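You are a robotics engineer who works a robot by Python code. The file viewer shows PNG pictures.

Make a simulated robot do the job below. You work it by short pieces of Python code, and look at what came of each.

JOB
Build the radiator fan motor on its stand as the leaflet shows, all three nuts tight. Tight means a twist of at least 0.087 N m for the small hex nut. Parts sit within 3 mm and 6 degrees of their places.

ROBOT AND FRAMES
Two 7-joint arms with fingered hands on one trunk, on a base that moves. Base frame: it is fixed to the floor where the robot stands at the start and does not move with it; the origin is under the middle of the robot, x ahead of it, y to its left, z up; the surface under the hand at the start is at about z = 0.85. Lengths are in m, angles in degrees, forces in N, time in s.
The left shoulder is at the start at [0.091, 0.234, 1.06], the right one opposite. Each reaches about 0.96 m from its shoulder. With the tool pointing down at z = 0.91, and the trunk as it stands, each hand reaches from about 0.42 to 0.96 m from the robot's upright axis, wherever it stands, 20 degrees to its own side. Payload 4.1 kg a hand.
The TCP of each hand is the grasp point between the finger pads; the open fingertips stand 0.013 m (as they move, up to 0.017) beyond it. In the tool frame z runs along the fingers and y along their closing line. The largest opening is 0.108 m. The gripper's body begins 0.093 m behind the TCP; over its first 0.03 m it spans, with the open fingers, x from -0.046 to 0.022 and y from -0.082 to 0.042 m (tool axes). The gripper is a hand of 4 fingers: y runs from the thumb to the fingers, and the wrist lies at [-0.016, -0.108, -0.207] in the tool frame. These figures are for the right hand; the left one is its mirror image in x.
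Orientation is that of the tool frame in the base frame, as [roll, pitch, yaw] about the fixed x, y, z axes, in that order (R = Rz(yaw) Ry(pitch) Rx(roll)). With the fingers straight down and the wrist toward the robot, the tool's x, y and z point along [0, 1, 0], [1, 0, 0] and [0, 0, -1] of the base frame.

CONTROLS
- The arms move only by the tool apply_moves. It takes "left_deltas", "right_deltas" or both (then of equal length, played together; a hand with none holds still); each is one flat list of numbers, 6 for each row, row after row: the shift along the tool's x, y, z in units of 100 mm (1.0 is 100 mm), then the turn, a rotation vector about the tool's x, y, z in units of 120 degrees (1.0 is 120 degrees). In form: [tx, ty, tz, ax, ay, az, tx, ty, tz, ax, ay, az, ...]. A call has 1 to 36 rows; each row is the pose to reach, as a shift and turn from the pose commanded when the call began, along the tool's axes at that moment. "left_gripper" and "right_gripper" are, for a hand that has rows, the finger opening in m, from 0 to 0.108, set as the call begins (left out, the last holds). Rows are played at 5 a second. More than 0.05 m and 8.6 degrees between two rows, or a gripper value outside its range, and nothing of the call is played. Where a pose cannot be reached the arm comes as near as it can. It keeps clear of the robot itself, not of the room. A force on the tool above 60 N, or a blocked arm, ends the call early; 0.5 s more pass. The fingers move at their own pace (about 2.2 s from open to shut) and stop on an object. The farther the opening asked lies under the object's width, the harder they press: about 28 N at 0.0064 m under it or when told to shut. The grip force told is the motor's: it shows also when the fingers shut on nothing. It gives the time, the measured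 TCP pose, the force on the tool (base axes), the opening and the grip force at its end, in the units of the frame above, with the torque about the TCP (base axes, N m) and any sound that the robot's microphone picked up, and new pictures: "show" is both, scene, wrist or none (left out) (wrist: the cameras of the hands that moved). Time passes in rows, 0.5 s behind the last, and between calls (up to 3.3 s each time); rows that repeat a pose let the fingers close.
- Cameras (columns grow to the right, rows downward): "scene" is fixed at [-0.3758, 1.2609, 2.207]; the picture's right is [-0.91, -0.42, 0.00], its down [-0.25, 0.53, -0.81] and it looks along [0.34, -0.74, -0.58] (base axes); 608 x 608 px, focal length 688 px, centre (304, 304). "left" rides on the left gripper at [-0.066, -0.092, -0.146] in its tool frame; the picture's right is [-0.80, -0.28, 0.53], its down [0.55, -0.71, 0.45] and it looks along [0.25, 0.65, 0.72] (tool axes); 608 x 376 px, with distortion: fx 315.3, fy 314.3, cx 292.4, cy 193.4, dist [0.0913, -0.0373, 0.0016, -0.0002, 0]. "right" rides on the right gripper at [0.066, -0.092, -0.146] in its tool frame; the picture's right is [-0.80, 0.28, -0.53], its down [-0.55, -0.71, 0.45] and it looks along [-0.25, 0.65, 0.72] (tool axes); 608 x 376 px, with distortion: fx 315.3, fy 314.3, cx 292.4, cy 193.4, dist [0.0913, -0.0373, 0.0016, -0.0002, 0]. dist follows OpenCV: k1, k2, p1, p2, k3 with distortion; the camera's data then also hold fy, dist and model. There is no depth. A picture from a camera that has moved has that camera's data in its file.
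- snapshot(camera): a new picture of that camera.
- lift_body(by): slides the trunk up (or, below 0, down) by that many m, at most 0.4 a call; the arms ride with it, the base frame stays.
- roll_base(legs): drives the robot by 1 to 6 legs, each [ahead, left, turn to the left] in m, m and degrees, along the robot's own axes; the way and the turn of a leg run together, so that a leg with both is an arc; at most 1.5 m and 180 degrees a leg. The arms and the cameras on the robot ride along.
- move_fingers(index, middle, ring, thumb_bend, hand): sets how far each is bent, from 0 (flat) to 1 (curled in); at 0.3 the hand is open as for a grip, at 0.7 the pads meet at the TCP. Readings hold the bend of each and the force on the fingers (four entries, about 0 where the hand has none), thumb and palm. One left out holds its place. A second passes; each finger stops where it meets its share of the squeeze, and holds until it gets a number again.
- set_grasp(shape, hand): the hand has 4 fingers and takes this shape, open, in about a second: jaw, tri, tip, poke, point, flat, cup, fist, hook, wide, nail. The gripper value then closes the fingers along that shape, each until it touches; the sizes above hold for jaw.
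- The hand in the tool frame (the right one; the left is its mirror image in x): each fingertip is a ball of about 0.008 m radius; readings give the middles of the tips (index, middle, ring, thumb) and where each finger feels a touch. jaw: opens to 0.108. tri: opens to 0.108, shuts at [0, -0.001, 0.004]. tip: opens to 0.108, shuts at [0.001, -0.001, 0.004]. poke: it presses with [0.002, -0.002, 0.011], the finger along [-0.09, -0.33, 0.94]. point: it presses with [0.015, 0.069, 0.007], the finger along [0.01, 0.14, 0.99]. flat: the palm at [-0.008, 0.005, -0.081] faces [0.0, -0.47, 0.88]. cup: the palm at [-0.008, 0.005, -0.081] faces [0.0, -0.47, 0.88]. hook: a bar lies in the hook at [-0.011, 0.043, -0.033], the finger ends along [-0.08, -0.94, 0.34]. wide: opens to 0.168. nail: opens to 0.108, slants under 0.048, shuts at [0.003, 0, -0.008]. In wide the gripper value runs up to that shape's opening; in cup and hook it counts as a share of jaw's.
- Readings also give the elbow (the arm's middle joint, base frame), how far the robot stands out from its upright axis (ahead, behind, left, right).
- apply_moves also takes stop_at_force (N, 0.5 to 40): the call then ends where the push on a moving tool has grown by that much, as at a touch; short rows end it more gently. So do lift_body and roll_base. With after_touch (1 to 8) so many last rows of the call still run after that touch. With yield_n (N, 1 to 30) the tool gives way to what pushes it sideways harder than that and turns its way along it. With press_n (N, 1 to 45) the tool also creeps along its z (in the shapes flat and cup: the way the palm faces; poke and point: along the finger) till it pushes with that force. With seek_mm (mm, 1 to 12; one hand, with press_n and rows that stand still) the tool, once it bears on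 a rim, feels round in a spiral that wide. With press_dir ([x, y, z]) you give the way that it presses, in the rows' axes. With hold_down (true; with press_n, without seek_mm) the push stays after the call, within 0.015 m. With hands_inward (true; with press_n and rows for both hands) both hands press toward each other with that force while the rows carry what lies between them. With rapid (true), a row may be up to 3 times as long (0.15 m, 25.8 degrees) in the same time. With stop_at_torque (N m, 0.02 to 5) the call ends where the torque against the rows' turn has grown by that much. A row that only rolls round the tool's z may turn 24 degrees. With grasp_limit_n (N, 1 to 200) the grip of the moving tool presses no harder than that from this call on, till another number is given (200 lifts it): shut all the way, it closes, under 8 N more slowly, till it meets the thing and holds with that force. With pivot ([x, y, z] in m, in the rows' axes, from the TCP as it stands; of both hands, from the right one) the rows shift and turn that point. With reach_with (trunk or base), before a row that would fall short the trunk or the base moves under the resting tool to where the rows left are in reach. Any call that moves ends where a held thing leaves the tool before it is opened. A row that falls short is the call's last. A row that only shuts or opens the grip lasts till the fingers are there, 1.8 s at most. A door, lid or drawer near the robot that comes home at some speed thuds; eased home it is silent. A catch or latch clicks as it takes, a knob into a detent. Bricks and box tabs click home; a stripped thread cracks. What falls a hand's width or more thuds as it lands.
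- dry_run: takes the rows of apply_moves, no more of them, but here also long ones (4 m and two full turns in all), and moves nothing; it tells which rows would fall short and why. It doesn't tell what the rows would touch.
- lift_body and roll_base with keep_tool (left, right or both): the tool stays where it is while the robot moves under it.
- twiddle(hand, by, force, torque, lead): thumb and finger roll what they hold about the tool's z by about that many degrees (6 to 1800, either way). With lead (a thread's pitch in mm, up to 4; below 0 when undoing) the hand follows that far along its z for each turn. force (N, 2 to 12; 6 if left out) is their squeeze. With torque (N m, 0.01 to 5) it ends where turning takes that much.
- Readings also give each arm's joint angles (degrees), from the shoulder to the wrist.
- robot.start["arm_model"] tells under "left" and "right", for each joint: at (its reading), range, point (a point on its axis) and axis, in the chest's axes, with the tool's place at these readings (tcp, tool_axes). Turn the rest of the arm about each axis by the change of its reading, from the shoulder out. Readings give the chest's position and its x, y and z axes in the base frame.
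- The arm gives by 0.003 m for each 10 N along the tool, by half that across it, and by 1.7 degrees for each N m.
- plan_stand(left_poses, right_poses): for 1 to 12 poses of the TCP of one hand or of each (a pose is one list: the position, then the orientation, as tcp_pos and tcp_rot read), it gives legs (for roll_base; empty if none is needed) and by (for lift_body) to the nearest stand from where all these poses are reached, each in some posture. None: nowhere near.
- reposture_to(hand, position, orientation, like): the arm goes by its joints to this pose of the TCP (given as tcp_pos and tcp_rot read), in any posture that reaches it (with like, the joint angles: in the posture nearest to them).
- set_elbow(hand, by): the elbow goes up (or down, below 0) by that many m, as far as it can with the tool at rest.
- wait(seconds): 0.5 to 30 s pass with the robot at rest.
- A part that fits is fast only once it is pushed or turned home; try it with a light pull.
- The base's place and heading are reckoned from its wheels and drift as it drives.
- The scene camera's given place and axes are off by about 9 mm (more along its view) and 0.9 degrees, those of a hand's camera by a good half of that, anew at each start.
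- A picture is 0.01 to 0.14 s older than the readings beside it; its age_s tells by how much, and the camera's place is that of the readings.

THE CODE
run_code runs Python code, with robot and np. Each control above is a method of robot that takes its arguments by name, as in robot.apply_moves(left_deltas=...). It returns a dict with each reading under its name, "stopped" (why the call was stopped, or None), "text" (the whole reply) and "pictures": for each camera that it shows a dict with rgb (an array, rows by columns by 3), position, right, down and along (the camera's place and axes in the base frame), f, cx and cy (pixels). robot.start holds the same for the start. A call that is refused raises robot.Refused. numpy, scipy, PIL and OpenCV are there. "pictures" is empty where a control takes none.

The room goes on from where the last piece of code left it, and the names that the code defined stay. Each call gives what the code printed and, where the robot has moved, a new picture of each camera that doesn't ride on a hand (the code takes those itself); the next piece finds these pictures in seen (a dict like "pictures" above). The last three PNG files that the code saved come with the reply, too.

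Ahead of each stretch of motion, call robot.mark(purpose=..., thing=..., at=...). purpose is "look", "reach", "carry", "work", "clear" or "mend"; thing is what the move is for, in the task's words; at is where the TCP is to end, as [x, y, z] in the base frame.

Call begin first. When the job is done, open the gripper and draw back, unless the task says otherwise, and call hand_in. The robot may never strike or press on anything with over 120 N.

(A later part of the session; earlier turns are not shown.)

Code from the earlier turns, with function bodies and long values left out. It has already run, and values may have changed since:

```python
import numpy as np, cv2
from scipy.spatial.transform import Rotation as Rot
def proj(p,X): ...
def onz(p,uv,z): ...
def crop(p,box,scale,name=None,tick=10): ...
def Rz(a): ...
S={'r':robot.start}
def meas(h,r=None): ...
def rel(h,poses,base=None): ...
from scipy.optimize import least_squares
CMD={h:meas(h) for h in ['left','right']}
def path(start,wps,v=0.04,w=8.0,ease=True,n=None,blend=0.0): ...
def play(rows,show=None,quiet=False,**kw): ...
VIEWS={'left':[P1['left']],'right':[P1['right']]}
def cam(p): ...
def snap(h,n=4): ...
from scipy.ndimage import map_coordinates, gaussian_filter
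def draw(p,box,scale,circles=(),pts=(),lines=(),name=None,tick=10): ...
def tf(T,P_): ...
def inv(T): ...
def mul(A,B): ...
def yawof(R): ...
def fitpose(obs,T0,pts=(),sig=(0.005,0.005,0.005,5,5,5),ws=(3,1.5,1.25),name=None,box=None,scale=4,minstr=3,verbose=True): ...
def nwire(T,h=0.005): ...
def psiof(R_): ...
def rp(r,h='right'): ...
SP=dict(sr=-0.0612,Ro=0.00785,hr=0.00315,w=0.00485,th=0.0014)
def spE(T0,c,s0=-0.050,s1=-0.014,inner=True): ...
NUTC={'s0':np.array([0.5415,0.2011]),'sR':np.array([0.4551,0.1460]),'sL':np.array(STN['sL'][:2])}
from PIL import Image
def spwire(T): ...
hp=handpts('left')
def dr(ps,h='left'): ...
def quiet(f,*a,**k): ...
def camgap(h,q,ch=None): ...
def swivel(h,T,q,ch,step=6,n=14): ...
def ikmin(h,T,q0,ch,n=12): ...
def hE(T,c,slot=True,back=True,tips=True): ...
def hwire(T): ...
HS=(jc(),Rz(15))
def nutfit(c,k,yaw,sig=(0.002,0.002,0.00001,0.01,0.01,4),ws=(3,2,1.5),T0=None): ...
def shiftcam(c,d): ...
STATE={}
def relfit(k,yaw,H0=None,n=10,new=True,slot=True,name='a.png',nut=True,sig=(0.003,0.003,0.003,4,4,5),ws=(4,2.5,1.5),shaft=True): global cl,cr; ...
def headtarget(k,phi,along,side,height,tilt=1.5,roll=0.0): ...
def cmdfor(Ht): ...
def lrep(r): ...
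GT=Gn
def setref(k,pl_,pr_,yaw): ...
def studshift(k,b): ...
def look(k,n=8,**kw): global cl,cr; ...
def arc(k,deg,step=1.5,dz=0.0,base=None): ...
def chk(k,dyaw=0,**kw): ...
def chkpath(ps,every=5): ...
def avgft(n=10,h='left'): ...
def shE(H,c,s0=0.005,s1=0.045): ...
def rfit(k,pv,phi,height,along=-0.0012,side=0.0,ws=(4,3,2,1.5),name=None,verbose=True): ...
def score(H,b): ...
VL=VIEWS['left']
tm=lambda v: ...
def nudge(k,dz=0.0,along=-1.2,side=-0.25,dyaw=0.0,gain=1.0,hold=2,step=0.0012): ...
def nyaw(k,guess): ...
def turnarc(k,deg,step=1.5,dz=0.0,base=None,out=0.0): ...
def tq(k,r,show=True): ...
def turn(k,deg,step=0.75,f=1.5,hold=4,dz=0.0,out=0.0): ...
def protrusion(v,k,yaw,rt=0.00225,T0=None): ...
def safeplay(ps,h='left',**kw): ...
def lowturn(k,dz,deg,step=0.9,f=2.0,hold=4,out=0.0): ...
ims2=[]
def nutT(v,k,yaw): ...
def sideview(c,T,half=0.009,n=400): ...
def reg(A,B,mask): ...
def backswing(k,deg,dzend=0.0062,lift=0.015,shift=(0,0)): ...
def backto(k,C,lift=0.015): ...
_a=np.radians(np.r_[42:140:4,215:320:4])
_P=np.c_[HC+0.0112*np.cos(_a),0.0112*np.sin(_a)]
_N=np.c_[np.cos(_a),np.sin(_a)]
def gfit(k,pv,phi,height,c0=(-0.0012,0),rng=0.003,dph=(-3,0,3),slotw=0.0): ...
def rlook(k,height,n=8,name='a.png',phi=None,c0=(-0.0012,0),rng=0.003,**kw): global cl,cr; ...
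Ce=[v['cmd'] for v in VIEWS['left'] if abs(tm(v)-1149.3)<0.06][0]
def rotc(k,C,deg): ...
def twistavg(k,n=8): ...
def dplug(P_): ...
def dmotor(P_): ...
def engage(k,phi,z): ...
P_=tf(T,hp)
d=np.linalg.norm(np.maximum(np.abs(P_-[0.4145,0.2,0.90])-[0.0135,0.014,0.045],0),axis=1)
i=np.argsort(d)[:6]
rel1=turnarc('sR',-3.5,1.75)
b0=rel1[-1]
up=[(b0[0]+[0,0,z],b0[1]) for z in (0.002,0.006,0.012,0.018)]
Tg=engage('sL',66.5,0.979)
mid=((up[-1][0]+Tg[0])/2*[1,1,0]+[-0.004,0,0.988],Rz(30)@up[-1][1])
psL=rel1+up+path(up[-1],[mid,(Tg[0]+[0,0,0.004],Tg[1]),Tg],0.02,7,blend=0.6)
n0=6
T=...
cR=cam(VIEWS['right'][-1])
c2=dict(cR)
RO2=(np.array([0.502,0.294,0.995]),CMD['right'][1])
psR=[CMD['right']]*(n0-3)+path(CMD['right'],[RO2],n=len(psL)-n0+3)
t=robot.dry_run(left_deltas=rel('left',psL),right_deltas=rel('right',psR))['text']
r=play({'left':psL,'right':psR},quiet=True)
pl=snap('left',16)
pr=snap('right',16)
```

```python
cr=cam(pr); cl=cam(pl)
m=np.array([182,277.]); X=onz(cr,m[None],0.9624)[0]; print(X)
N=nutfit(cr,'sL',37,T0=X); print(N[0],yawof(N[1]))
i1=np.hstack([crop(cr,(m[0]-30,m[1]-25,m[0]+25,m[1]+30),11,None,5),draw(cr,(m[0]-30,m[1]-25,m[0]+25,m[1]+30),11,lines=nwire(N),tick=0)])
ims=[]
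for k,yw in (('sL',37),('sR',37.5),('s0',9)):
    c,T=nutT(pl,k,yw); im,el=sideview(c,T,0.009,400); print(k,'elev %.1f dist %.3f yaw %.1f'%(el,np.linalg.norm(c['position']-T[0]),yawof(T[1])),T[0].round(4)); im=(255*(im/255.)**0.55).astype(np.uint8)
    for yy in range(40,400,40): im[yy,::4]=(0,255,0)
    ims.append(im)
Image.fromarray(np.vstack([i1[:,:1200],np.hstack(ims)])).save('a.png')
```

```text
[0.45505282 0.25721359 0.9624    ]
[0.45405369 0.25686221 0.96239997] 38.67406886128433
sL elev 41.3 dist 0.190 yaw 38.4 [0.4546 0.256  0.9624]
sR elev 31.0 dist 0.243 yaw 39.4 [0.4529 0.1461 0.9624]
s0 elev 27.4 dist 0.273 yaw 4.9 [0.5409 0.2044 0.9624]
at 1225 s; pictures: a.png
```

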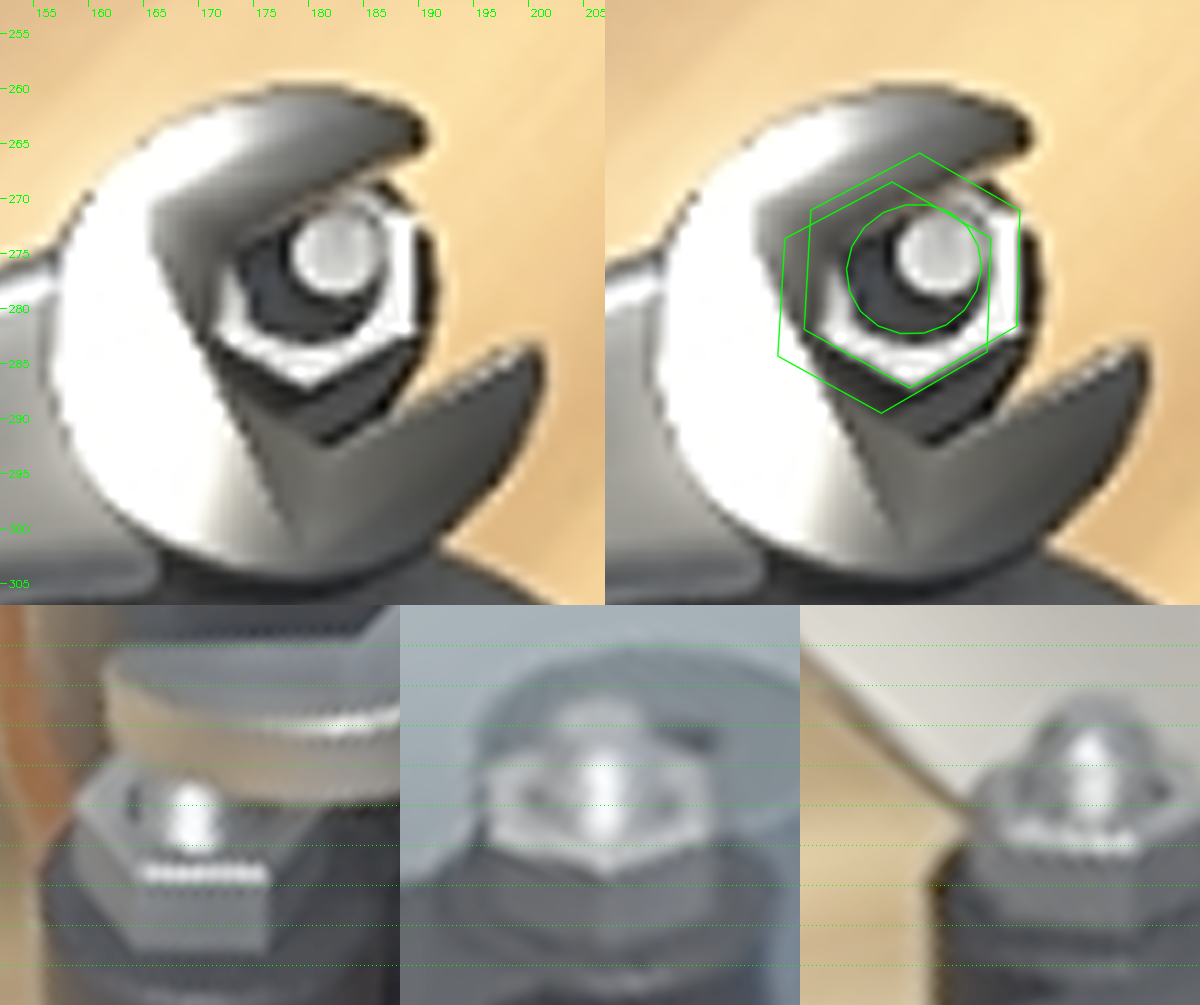

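```python
STATE['ref','sL']=dict(b=cr,NR=N[0],uv=proj(cr,N[0]+[0,0,0.003])[0]); STATE['NR','sL']=N[0]
def studshift(k,b): return np.zeros(2),0.0
_P0,_N0=_P,_N
def gfit(k,pv,phi,height,c0=(-0.0012,0),rng=0.003,dph=None,slotw=0.0):
    c=cam(pv); ref=STATE['ref',k]; NR=onz(c,np.array([proj(ref['b'],ref['NR'])[0]]),0.9624)[0]; ctr=np.r_[NUTC[k],0.9624]; b=shiftcam(c,ctr-NR)
    g=cv2.GaussianBlur(b['rgb'].astype(np.float32),(0,0),0.5)
    def sc(al,sd,ph):
        H=headtarget(k,ph,al,sd,height,0,0); o=tf(inv(H),b['position'])[0]; face=(_N@o[:2])>0.011
        P_=np.c_[_P,np.where(face,-0.0016,0.0016)]; N_=np.c_[_N,0*_a]*0.00045
        ui=proj(b,tf(H,P_-N_)); uo=proj(b,tf(H,P_+N_)); f=lambda q:np.stack([map_coordinates(g[...,j],[q[:,1],q[:,0]],order=1) for j in range(3)],1)
        return np.minimum(np.abs(f(ui)-f(uo)).mean(1),60).sum()
    G=[(al,sd,phi) for al in c0[0]+np.arange(-rng,rng+1e-6,0.0004) for sd in c0[1]+np.arange(-rng,rng+1e-6,0.0004)]
    x0=max(G,key=lambda x:sc(*x))
    from scipy.optimize import minimize
    s=minimize(lambda x:-sc(x[0]/1000,x[1]/1000,phi),[x0[0]*1000,x0[1]*1000],method='Nelder-Mead',options=dict(initial_simplex=np.array([[0,0],[.3,0],[0,.3]])+[x0[0]*1000,x0[1]*1000],xatol=0.02))
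    H=headtarget(k,phi,s.x[0]/1000,s.x[1]/1000,height,0,0); m=proj(b,ctr)[0]; w=40*0.18/np.linalg.norm(b['position']-ctr); bx=(m[0]-w,m[1]-w,m[0]+w,m[1]+w)
    return H,b,cv2.resize(draw(b,bx,200/w,lines=hwire(H)[:1],tick=0),(400,400)),s.x
H=rlook('sL',0.0145,c0=(-0.003,-0.002),rng=0.004)
```

```text
slot (by hand) 66.7 along -4.23 side -4.18 (assumed height 14.5)
at 1225 s; pictures: a.png
```

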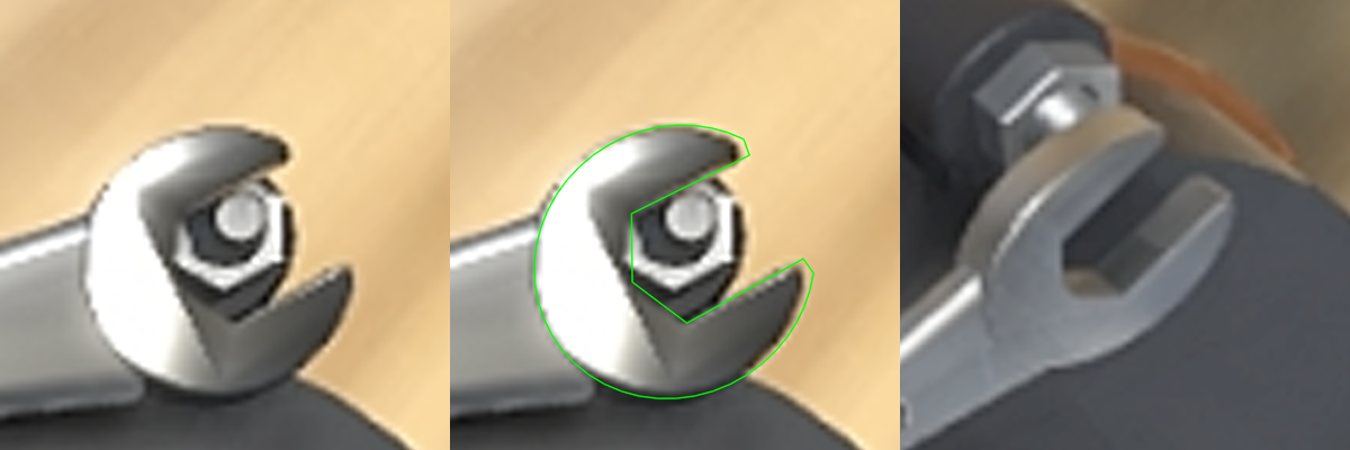

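```python
def settle(k,dz,along=-1.3,side=-0.15,dyaw=0.0,hold=1):
    q,ph=STATE['rel']; d=Rz(ph)@np.array([along-q[0],side-q[1],0])*0.001
    p0,R0=CMD['left']; c=np.r_[NUTC[k],0]; ps=[]
    for f,g in ((0.3,0.08),(0.7,0.25),(0.95,0.5),(1,0.8),(1,1)):
        Q=Rz(dyaw*f); ps.append((c+Q@(p0-c)+d*f+[0,0,dz*g],Q@R0))
    print('moved',(d*1000).round(1)); return safeplay(ps+[ps[-1]]*hold)
robot.mark(purpose='work',thing='spanner on left hex nut',at=[0.387,0.184,0.97])
r=settle('sL',-0.0085,dyaw=1.0)
H=rlook('sL',0.006)
```

```text
moved [-2.5  4.3  0. ]
t 1226.8 stop None p [0.3863, 0.1812, 0.9702] track [ 0.4 -0.9 -0.3] F [-0.1, -0.1, -0.3] mean None T [0.03, 0.01, 0.0] gf 14.0 ff [5.3, 5.6, 0.1, 0.0, 10.7, 0.0]
slot (by hand) 67.4 along -0.98 side -0.21 (assumed height 6.0)
at 1227 s; pictures: scene, a.png
```

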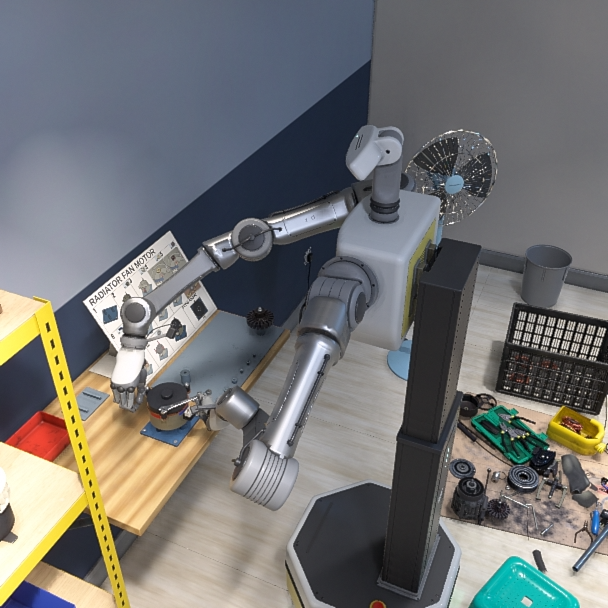

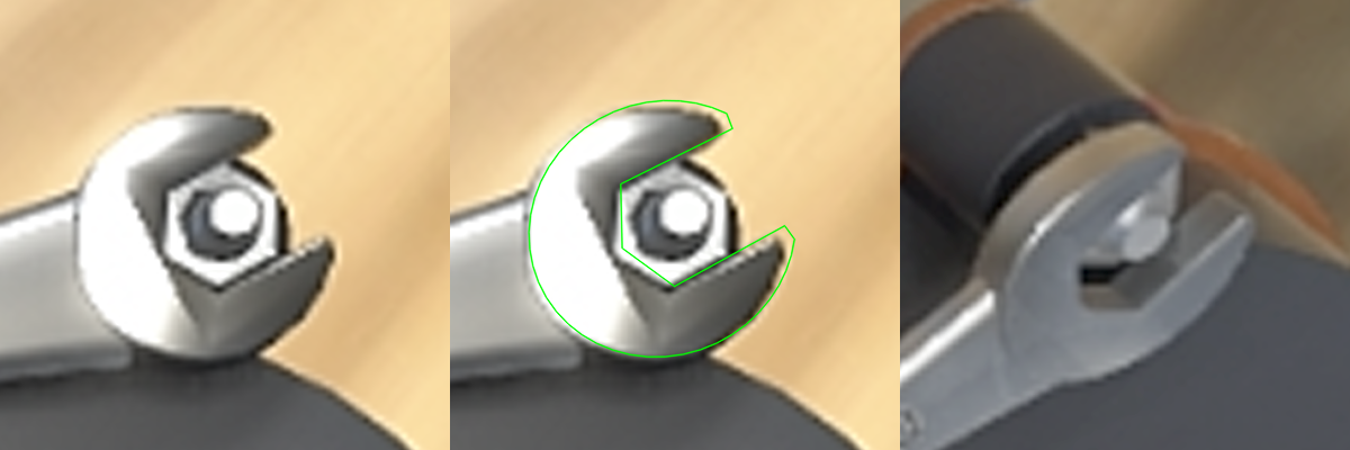

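```python
r=nudge('sL',dz=-0.003,along=-1.2,side=-0.21,hold=1,step=0.001)
H=rlook('sL',0.002)
```

```text
moved [-0.1 -0.2 -3. ]
t 1228.5 stop None p [0.3855, 0.1819, 0.9667] track [-0.3  0.  -0.8] F [-0.6, -0.1, -0.4] mean None T [-0.04, 0.01, -0.06] gf 14.2 ff [5.8, 4.9, 0.0, 0.0, 10.1, 0.0]
slot (by hand) 67.6 along -1.50 side -0.18 (assumed height 2.0)
at 1229 s; pictures: scene, a.png
```

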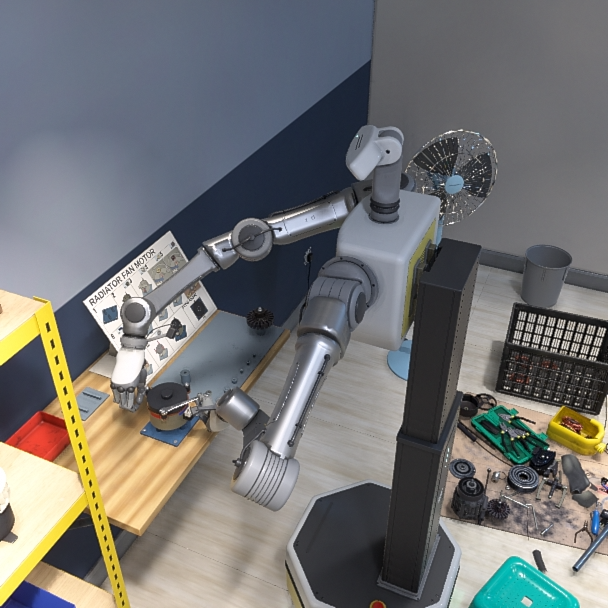

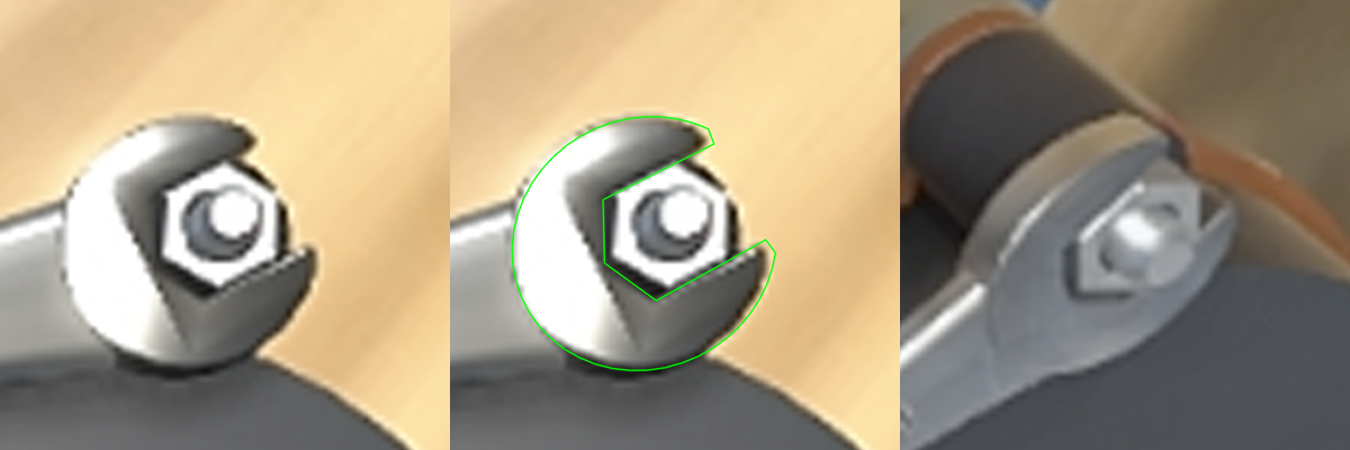

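```python
CL68=CMD['left']
d=turn('sL',30,step=1.15,f=3.5,hold=7,dz=-0.0005)
H=rlook('sL',0.000); y=nyaw('sL',38.5+d+4)
v=snap('left',12); c,T=nutT(v,'sL',y); I=(255*(sideview(c,T)[0]/255.)**0.6).astype(np.uint8)
vR=[v for v in VL if abs(tm(v)-1217.5)<0.06][0]; c,T=nutT(vR,'sR',37.5); I2=(255*(sideview(c,T)[0]/255.)**0.6).astype(np.uint8)
out=np.hstack([ims2[0],ims2[4],I2,I])
for yy in range(40,len(out),20): out[yy,::4]=(0,255,0)
Image.fromarray(out).save('b.png')
```

```text
t 1235.9 stop None p [0.3589, 0.2264, 0.9651] track [ 0.7  0.1 -1.9] F [0.4, -0.1, -0.7] mean [-0.16, -0.25, 0.03] T [-0.02, -0.01, 0.03] gf 14.1 ff [0.0, 0.0, 0.0, 0.0, 0.0, 0.0]
  turned -29.6 j [   8.   88.  -68.  117.  -13.   12. -131.]
  twist: rxF 0.019 + Tz 0.030 = 0.049 | radial F 0.23 Fz 0.38
slot (by hand) 38.0 along -1.39 side 0.14 (assumed height 0.0)
nut flats at 53.4 raw 23.4
at 1236 s; pictures: scene, a.png, b.png
```

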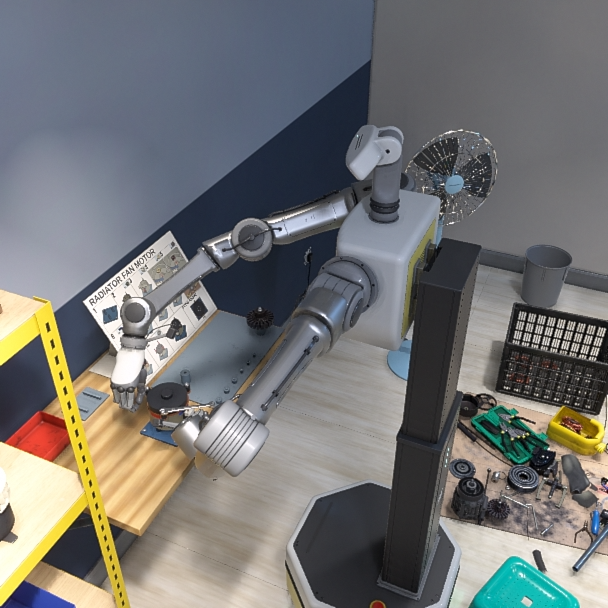

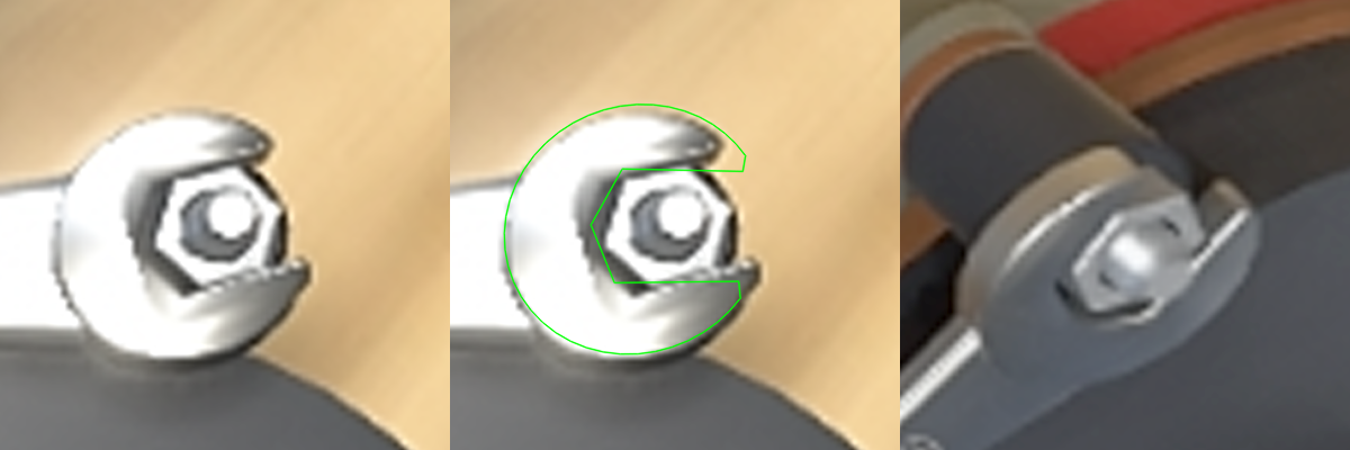

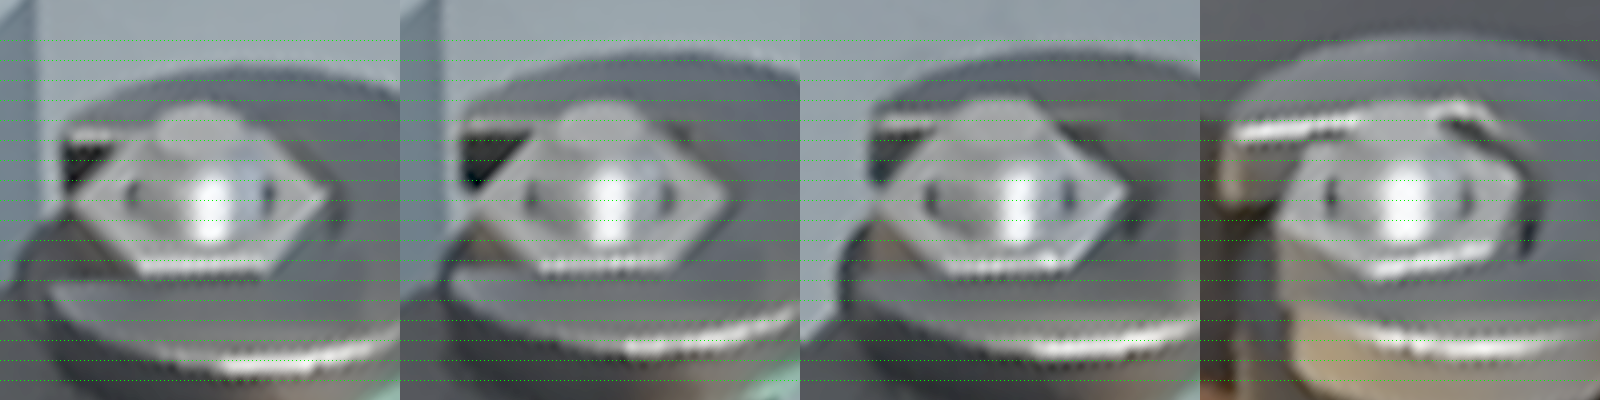

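```python
print(S['r']['text'])
pl=snap('left',8); pr=snap('right',8)
Image.fromarray(np.vstack([pr['rgb'],(255*(pl['rgb']/255.)**0.7)]).astype(np.uint8)).resize((1216,1504),Image.BICUBIC).save('a.png')
```

```text
time_s: 1235.9
left_tcp_pos: [0.3589, 0.2264, 0.9651]
left_tcp_rot: [-95.7, 1.7, -157.0]
left_force: [0.4, -0.1, -0.7]
left_mean force: [-0.16, -0.25, 0.03]
left_wrist_torque: [-0.02, -0.01, 0.03]
left_opening: 0.0
left_gripper_force: 14.1
left_shape: tri
left_bend: [0.7, 0.72, 1.0, 0.72]
left_finger forces: [0.0, 0.0, 0.0, 0.0, 0.0, 0.0]
left_fingertips: [[-0.0095, 0.0075, 0.0034], [0.0093, 0.002, 0.0018], [0.0266, -0.0037, -0.0707], [-0.0017, -0.0014, 0.0023]]
left_joint angles: [7.9, 87.5, -68.4, 116.9, -13.4, 12.0, -131.3]
left_elbow: [0.0673, 0.5476, 1.3257]
right_tcp_pos: [0.4997, 0.2943, 0.9956]
right_tcp_rot: [179.7, -0.4, -169.9]
right_force: [-0.2, -0.5, 0.2]
right_mean force: [-0.24, 0.14, 0.11]
right_wrist_torque: [0.01, -0.01, 0.01]
right_opening: 0.0054
right_gripper_force: 0.0
right_shape: nail
right_bend: [0.73, 0.93, 0.95, 0.3]
right_finger forces: [0.1, 0.0, 0.0, 0.0, 0.0, 0.1]
right_fingertips: [[0.0034, 0.0098, -0.0067], [-0.0088, -0.0037, -0.0509], [-0.0271, -0.0066, -0.06], [0.0018, -0.0116, -0.009]]
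right_joint angles: [91.3, -17.1, -127.1, 26.6, -1.7, 42.8, 104.5]
right_elbow: [0.3552, -0.0842, 1.3043]
left joints allow a turn about the tool's z of: [70.0, -350.0]
trunk travel left (down, up): [-0.873, 0.067]
robot x, y, heading: [-0.0406, -0.0697, 0.1]
stands out: [0.659, 0.289, 0.694, 0.322]
chest position: [-0.0364, -0.0662, 1.3665]
chest axes: [[1.0, -0.0008, -0.0032], [0.0008, 1.0, -0.0033], [0.0032, 0.0033, 1.0]]
at 1236 s; pictures: a.png
```

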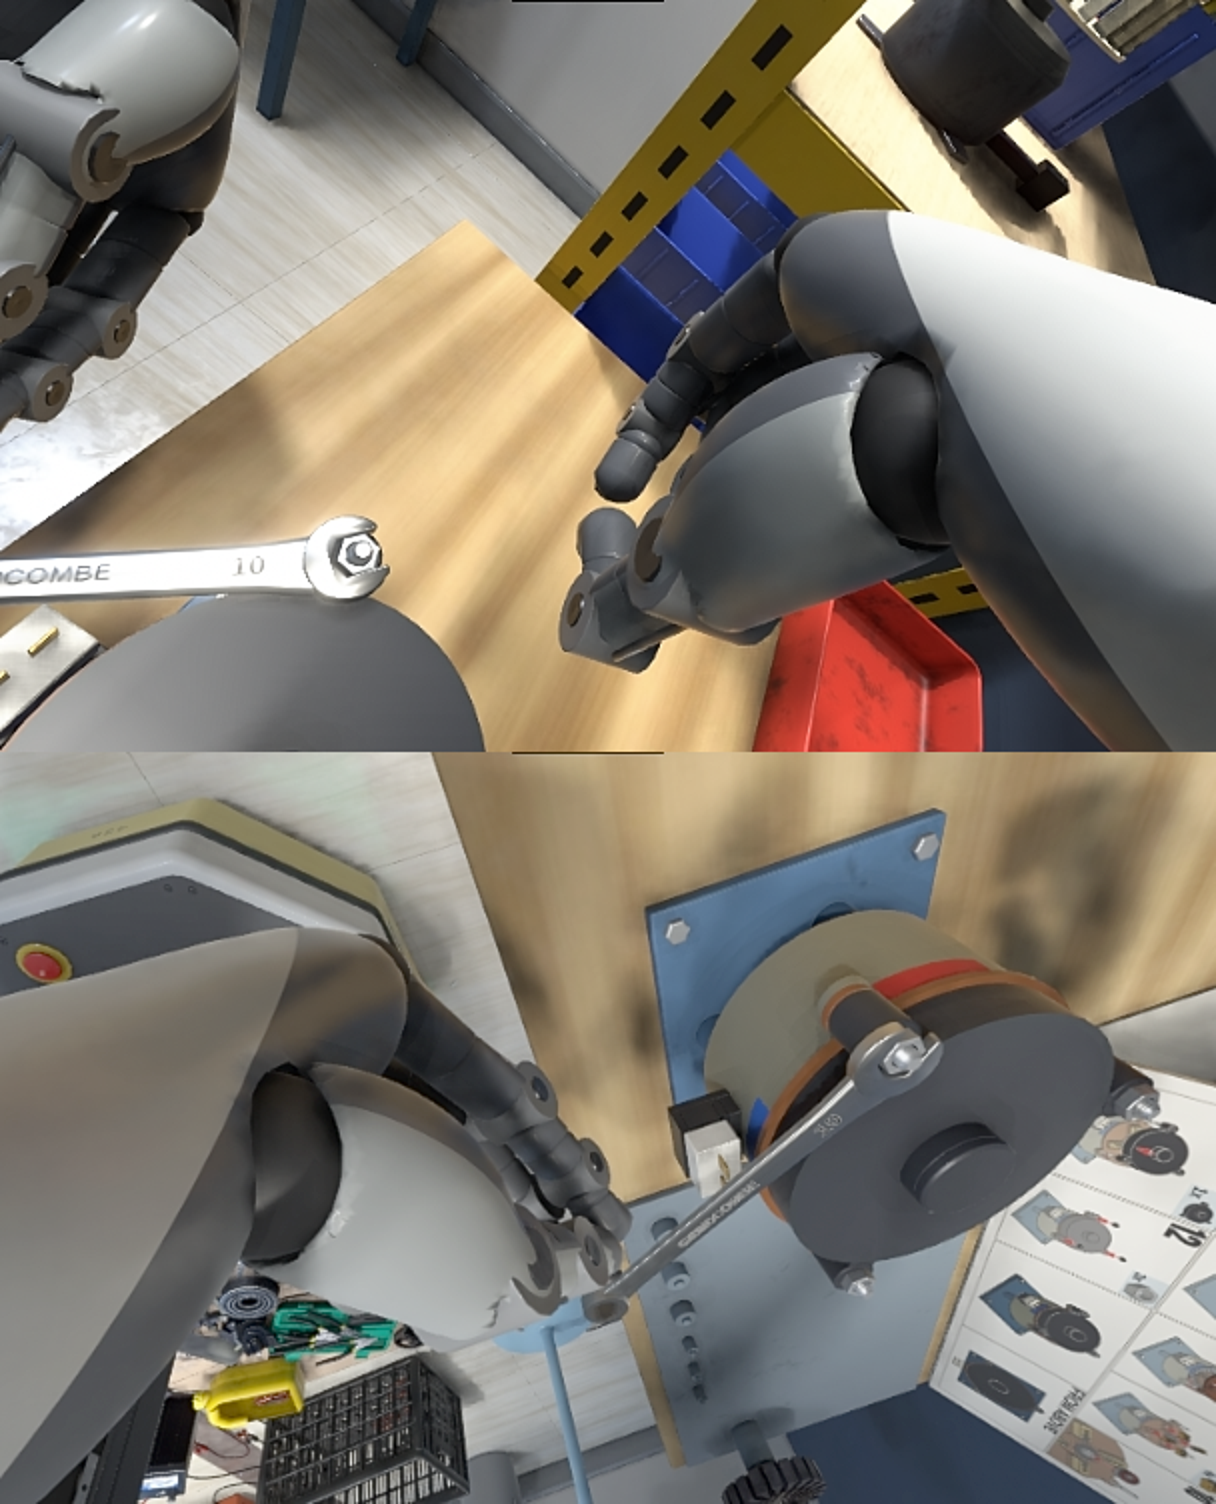

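```python
cl=cam(pl); cr=cam(pr); ctr=np.r_[NUTC['sL'],0.9624]
cN,TN=nutT(pl,'sL',23.4); print('nut in left cam',TN[0].round(4),yawof(TN[1]))
b=shiftcam(cr,ctr-onz(cr,np.array([proj(STATE['ref','sL']['b'],STATE['ref','sL']['NR'])[0]]),0.9624)[0]); a=shiftcam(cl,ctr-TN[0])
print(GT[0],GT[1].round(3))
best=None; ims=[]
for tilt in (-4,-8,-12):
    H0=headtarget('sL',52,-0.0015,0,0.0005,tilt,0); Ts=mul(H0,inv(HS))
    print(tilt,proj(a,tf(Ts,[SP['sr'],0,0]))[0].round(1))
c2=dict(a); c2['rgb']=(255*(a['rgb']/255.)**0.6).astype(np.uint8)
Ts=mul(headtarget('sL',52,-0.0015,0,0.0005,-8,0),inv(HS))
Image.fromarray(np.vstack([draw(c2,(270,120,490,300),5,lines=spwire(Ts)),draw(b,(0,240,220,320),5,lines=spwire(Ts))])).save('a.png')
```

```text
nut in left cam [0.4536 0.257  0.9624] 23.701866544987148
[-0.03734515  0.00349778  0.01083479] [[-0.998  0.017 -0.061]
 [ 0.062  0.082 -0.995]
 [-0.012 -0.996 -0.083]]
-4 [294.4 274.8]
-8 [292.  264.3]
-12 [290.  253.9]
at 1236 s; pictures: a.png
```

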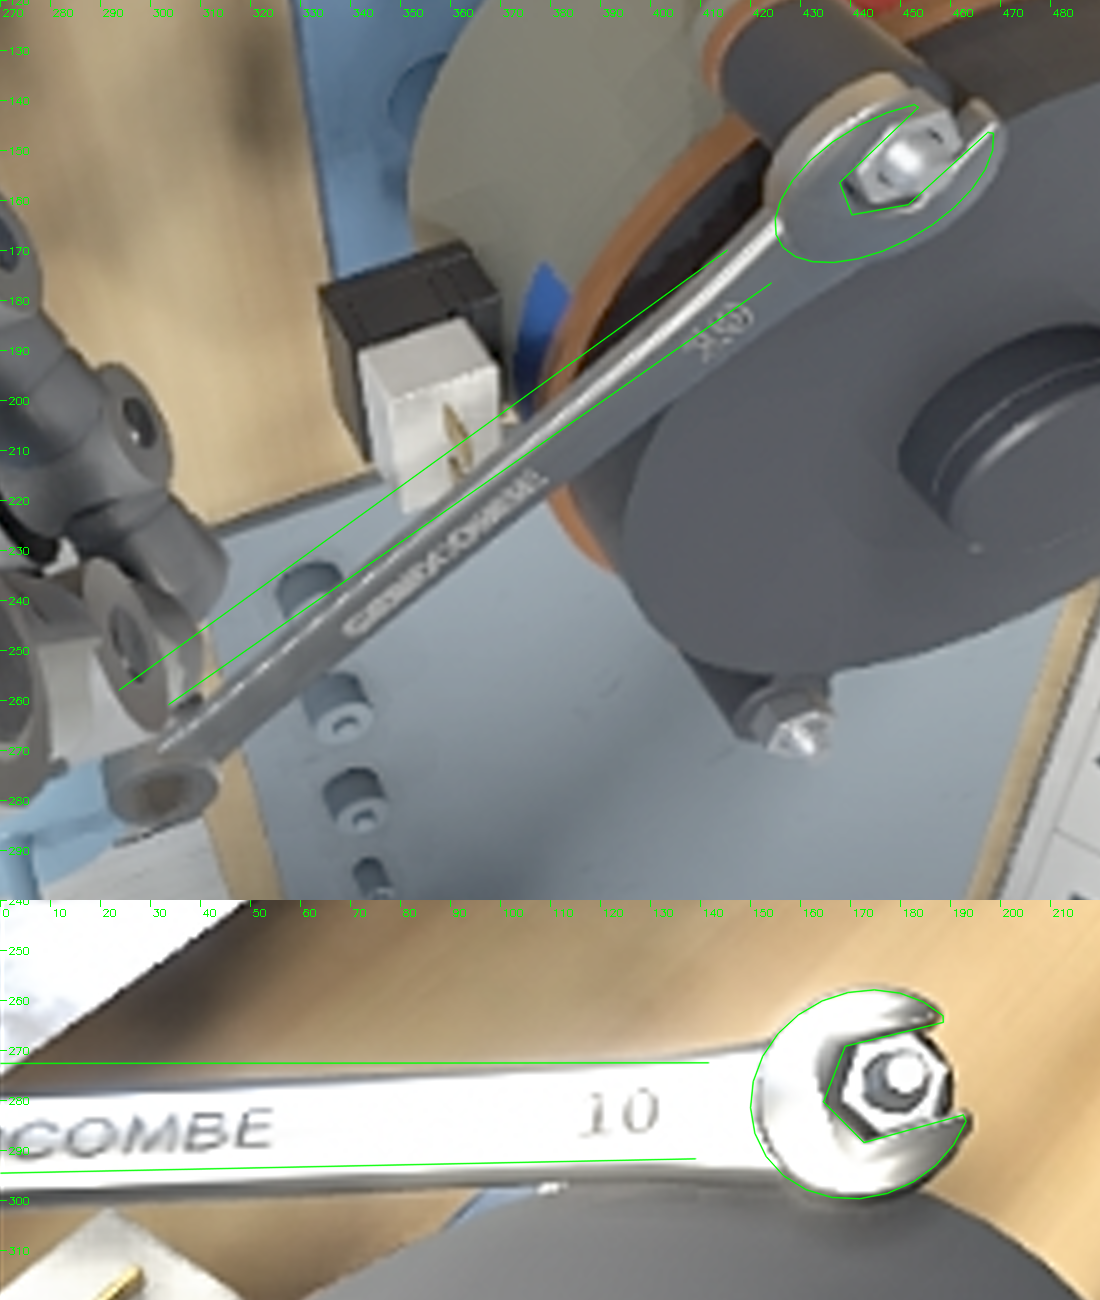

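```python
ims=[]
for i in range(6):
    p=robot.snapshot(camera='left'); p=p['pictures']['left'] if 'pictures' in p else p
    print(p.get('age_s'),end=' '); im=crop(p,(280,130,480,300),2.6,None,0); ims.append((255*(im/255.)**0.6).astype(np.uint8))
Image.fromarray(np.vstack([np.hstack(ims[:3]),np.hstack(ims[3:])])).save('a.png')
```

```text
0.043 0.043 0.043 0.043 0.043 0.043
at 1236 s; pictures: a.png
```

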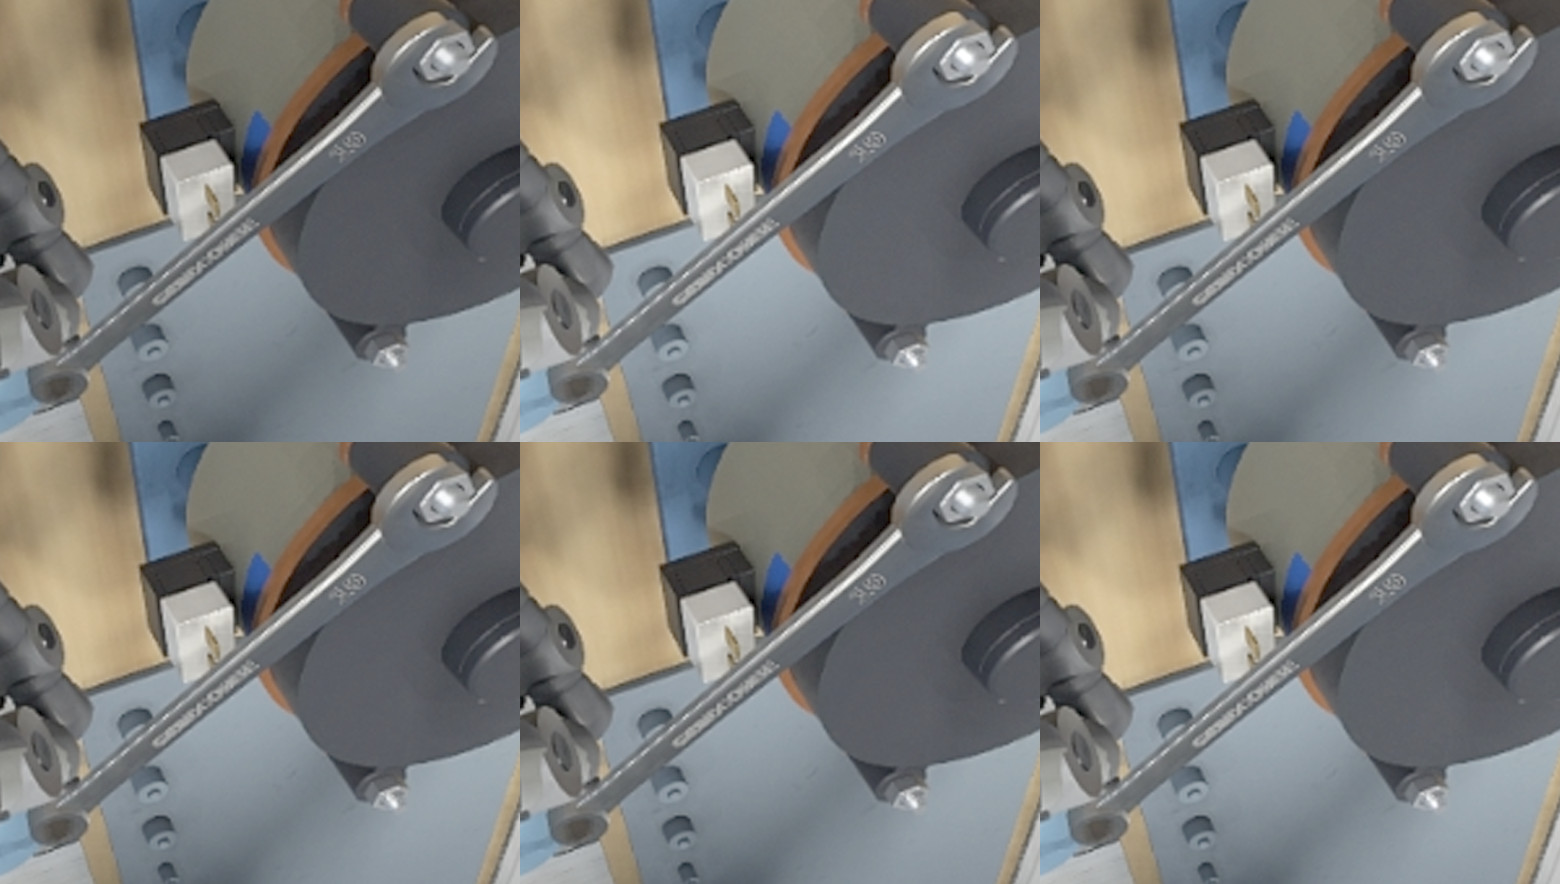

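```python
pl=snap('left',12); a=shiftcam(cam(pl),ctr-TN[0]); a['rgb']=(255*(a['rgb']/255.)**0.7).astype(np.uint8)
H0=headtarget('sL',54,-0.0015,0,0.001,-3,0); Ts=mul(H0,inv(HS))
def hEs(Ts,c,slot=False):
    H=mul(Ts,HS); return [dict(e,P=tf(HS,e['P']),T=e['T']@HS[1].T,O=e['O']@HS[1].T) for e in hE(H,c,slot)]
pts=[(a,np.array([SP['sr'],0,SP['hr']]),(302.3,277.8))]
for it in range(3):
    Ts=fitpose([(a,spE(Ts,a,-0.045,0.035,inner=False)[-2:]+hEs(Ts,a)),(b,spE(Ts,b,-0.005,0.035,inner=False)[-2:]+hEs(Ts,b))],Ts,pts=pts if it else (),sig=(0.003,0.003,0.003,5,3,3),ws=(5,3,1.5) if it==0 else (1.5,),minstr=4)
    H=mul(Ts,HS); print(' head',((H[0]-np.r_[NUTC['sL'],0.9599])@Rz(yawof(H[1]))*1000).round(2),'slot %.1f'%yawof(H[1]),Rot.from_matrix(Ts[1]).as_euler('ZYX',degrees=True).round(1))
c2=dict(a); Image.fromarray(np.vstack([draw(c2,(270,120,490,300),5,lines=spwire(Ts)),draw(b,(0,240,220,320),5,lines=spwire(Ts))])).save('a.png')
TSP=Ts; Tl=a['T']; print('hand by reading',meas('left',S['r'])[0],'cam-shift',(ctr-TN[0]).round(4))
G=mul(inv((Tl[0]+ctr-TN[0],Tl[1])),Ts); print('spanner in tool',G[0].round(4),G[1].round(3)); print('shaft pts in tool',tf(G,np.c_[[-0.06,-0.04,-0.03,-0.02,0,0.062],np.zeros((6,2))]).round(4))
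```

```text
pose [0.4064 0.2142 0.9581] yaw 38.04 zaxis [ 1.48 -7.66] n 170 med px 0.25 sd [0.08 0.07 0.05] [0.22 0.18 0.07]
 head [-1.93 -0.55  2.27] slot 53.0 [38.  -3.6  7. ]
pose [0.4081 0.2139 0.9571] yaw 39.41 zaxis [ 1.68 -9.93] n 122 med px 0.32 sd [0.12 0.1  0.06] [0.24 0.22 0.1 ]
 head [-0.96 -0.63  2.96] slot 54.4 [39.4 -5.1  8.8]
pose [0.408  0.2134 0.9568] yaw 39.70 zaxis [  1.74 -10.2 ] n 136 med px 0.31 sd [0.13 0.1  0.05] [0.21 0.19 0.09]
 head [-1.41 -0.47  2.88] slot 54.6 [39.7 -5.2  9. ]
hand by reading [0.3589 0.2264 0.9651] cam-shift [ 0.0013 -0.0014 -0.    ]
spanner in tool [-0.0383  0.0073  0.0289] [[-0.956  0.293  0.011]
 [-0.033 -0.07  -0.997]
 [-0.291 -0.954  0.077]]
shaft pts in tool [[ 0.0191  0.0093  0.0464]
 [-0.0001  0.0086  0.0406]
 [-0.0096  0.0083  0.0377]
 [-0.0192  0.008   0.0347]
 [-0.0383  0.0073  0.0289]
 [-0.0976  0.0053  0.0109]]
at 1236 s; pictures: a.png
```

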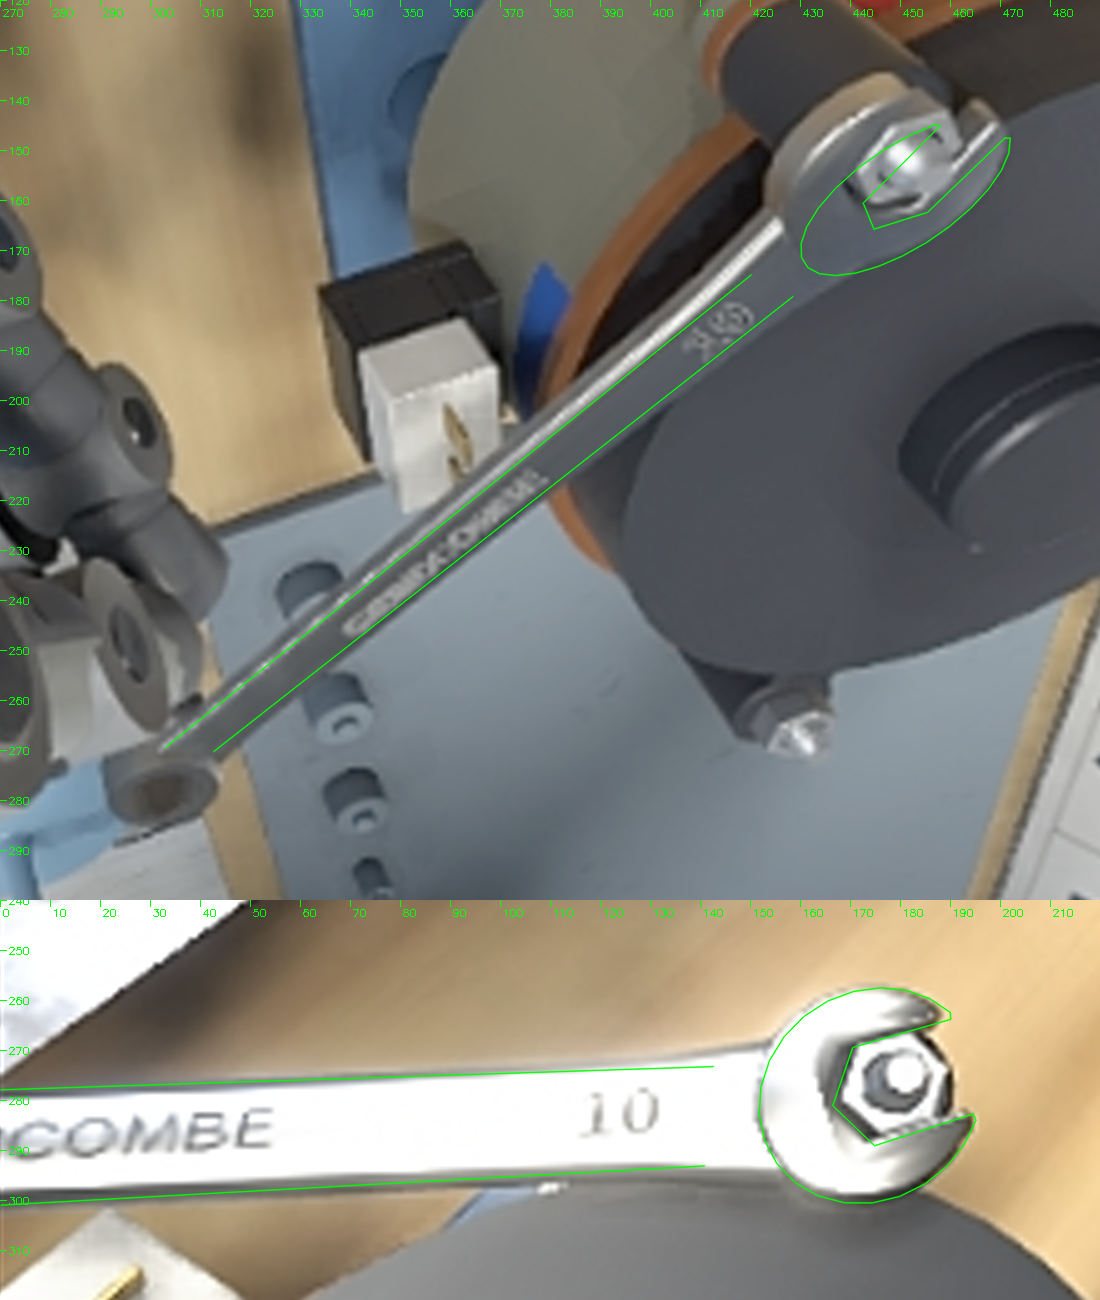

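```python
def mk(x): return mul(headtarget('sL',x[0],x[1]/1000,x[2]/1000,x[3]/1000,x[4],x[5]),inv(HS))
def res(x):
    T=mk(x); o=list(proj(a,tf(T,[SP['sr'],0,SP['hr']]))[0]-[302.3,277.8])
    L=proj(b,tf(T,np.c_[np.linspace(-0.03,0.05,30),np.zeros((30,2))])); o+=[np.interp(0,L[:,0],L[:,1])-289.2,np.interp(100,L[:,0],L[:,1])-285.2]
    o+=[(x[1]+1.5)/0.5,(x[2]+0.1)/0.3,(x[3]-0.5)/0.7,x[5]/3]; return o
s=least_squares(res,[54,-1.5,0,0.5,-3,0]); print(s.x.round(2),s.fun.round(2)); Ts=mk(s.x)
for it in range(1):
    Ts2=fitpose([(a,hEs(Ts,a)+spE(Ts,a,-0.045,0.03,inner=False)),(b,spE(Ts,b,-0.005,0.03,inner=False)[-2:]+hEs(Ts,b))],Ts,pts=pts,sig=(0.001,0.001,0.001,2,2,2),ws=(1.25,1.0),minstr=4)
for T in (Ts,Ts2):
    H=mul(T,HS); print(' head',((H[0]-np.r_[NUTC['sL'],0.9599])@Rz(yawof(H[1]))*1000).round(2),'slot %.1f'%yawof(H[1]),Rot.from_matrix(T[1]).as_euler('ZYX',degrees=True).round(1),'grip pt',tf(T,[-0.037,0,0])[0].round(4))
Image.fromarray(np.vstack([draw(a,(270,120,490,300),5,lines=spwire(Ts)),draw(b,(0,240,220,320),5,lines=spwire(Ts))])).save('a.png')
```

```text
[54.51 -1.14 -0.07  0.62 -4.82  0.5 ] [-1.08  0.5   0.84 -0.14  0.73  0.09  0.17  0.17]
pose [0.408  0.2139 0.9553] yaw 40.11 zaxis [-0.43 -5.71] n 146 med px 0.17 sd [0.06 0.07 0.04] [0.28 0.26 0.06]
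 head [-1.14 -0.07  0.62] slot 54.5 [39.5 -4.5  1.7] grip pt [0.3791 0.1906 0.9526]
 head [-0.81  0.19 -0.17] slot 55.1 [40.1 -4.   4.1] grip pt [0.3798 0.1901 0.9527]
at 1236 s; pictures: a.png
```

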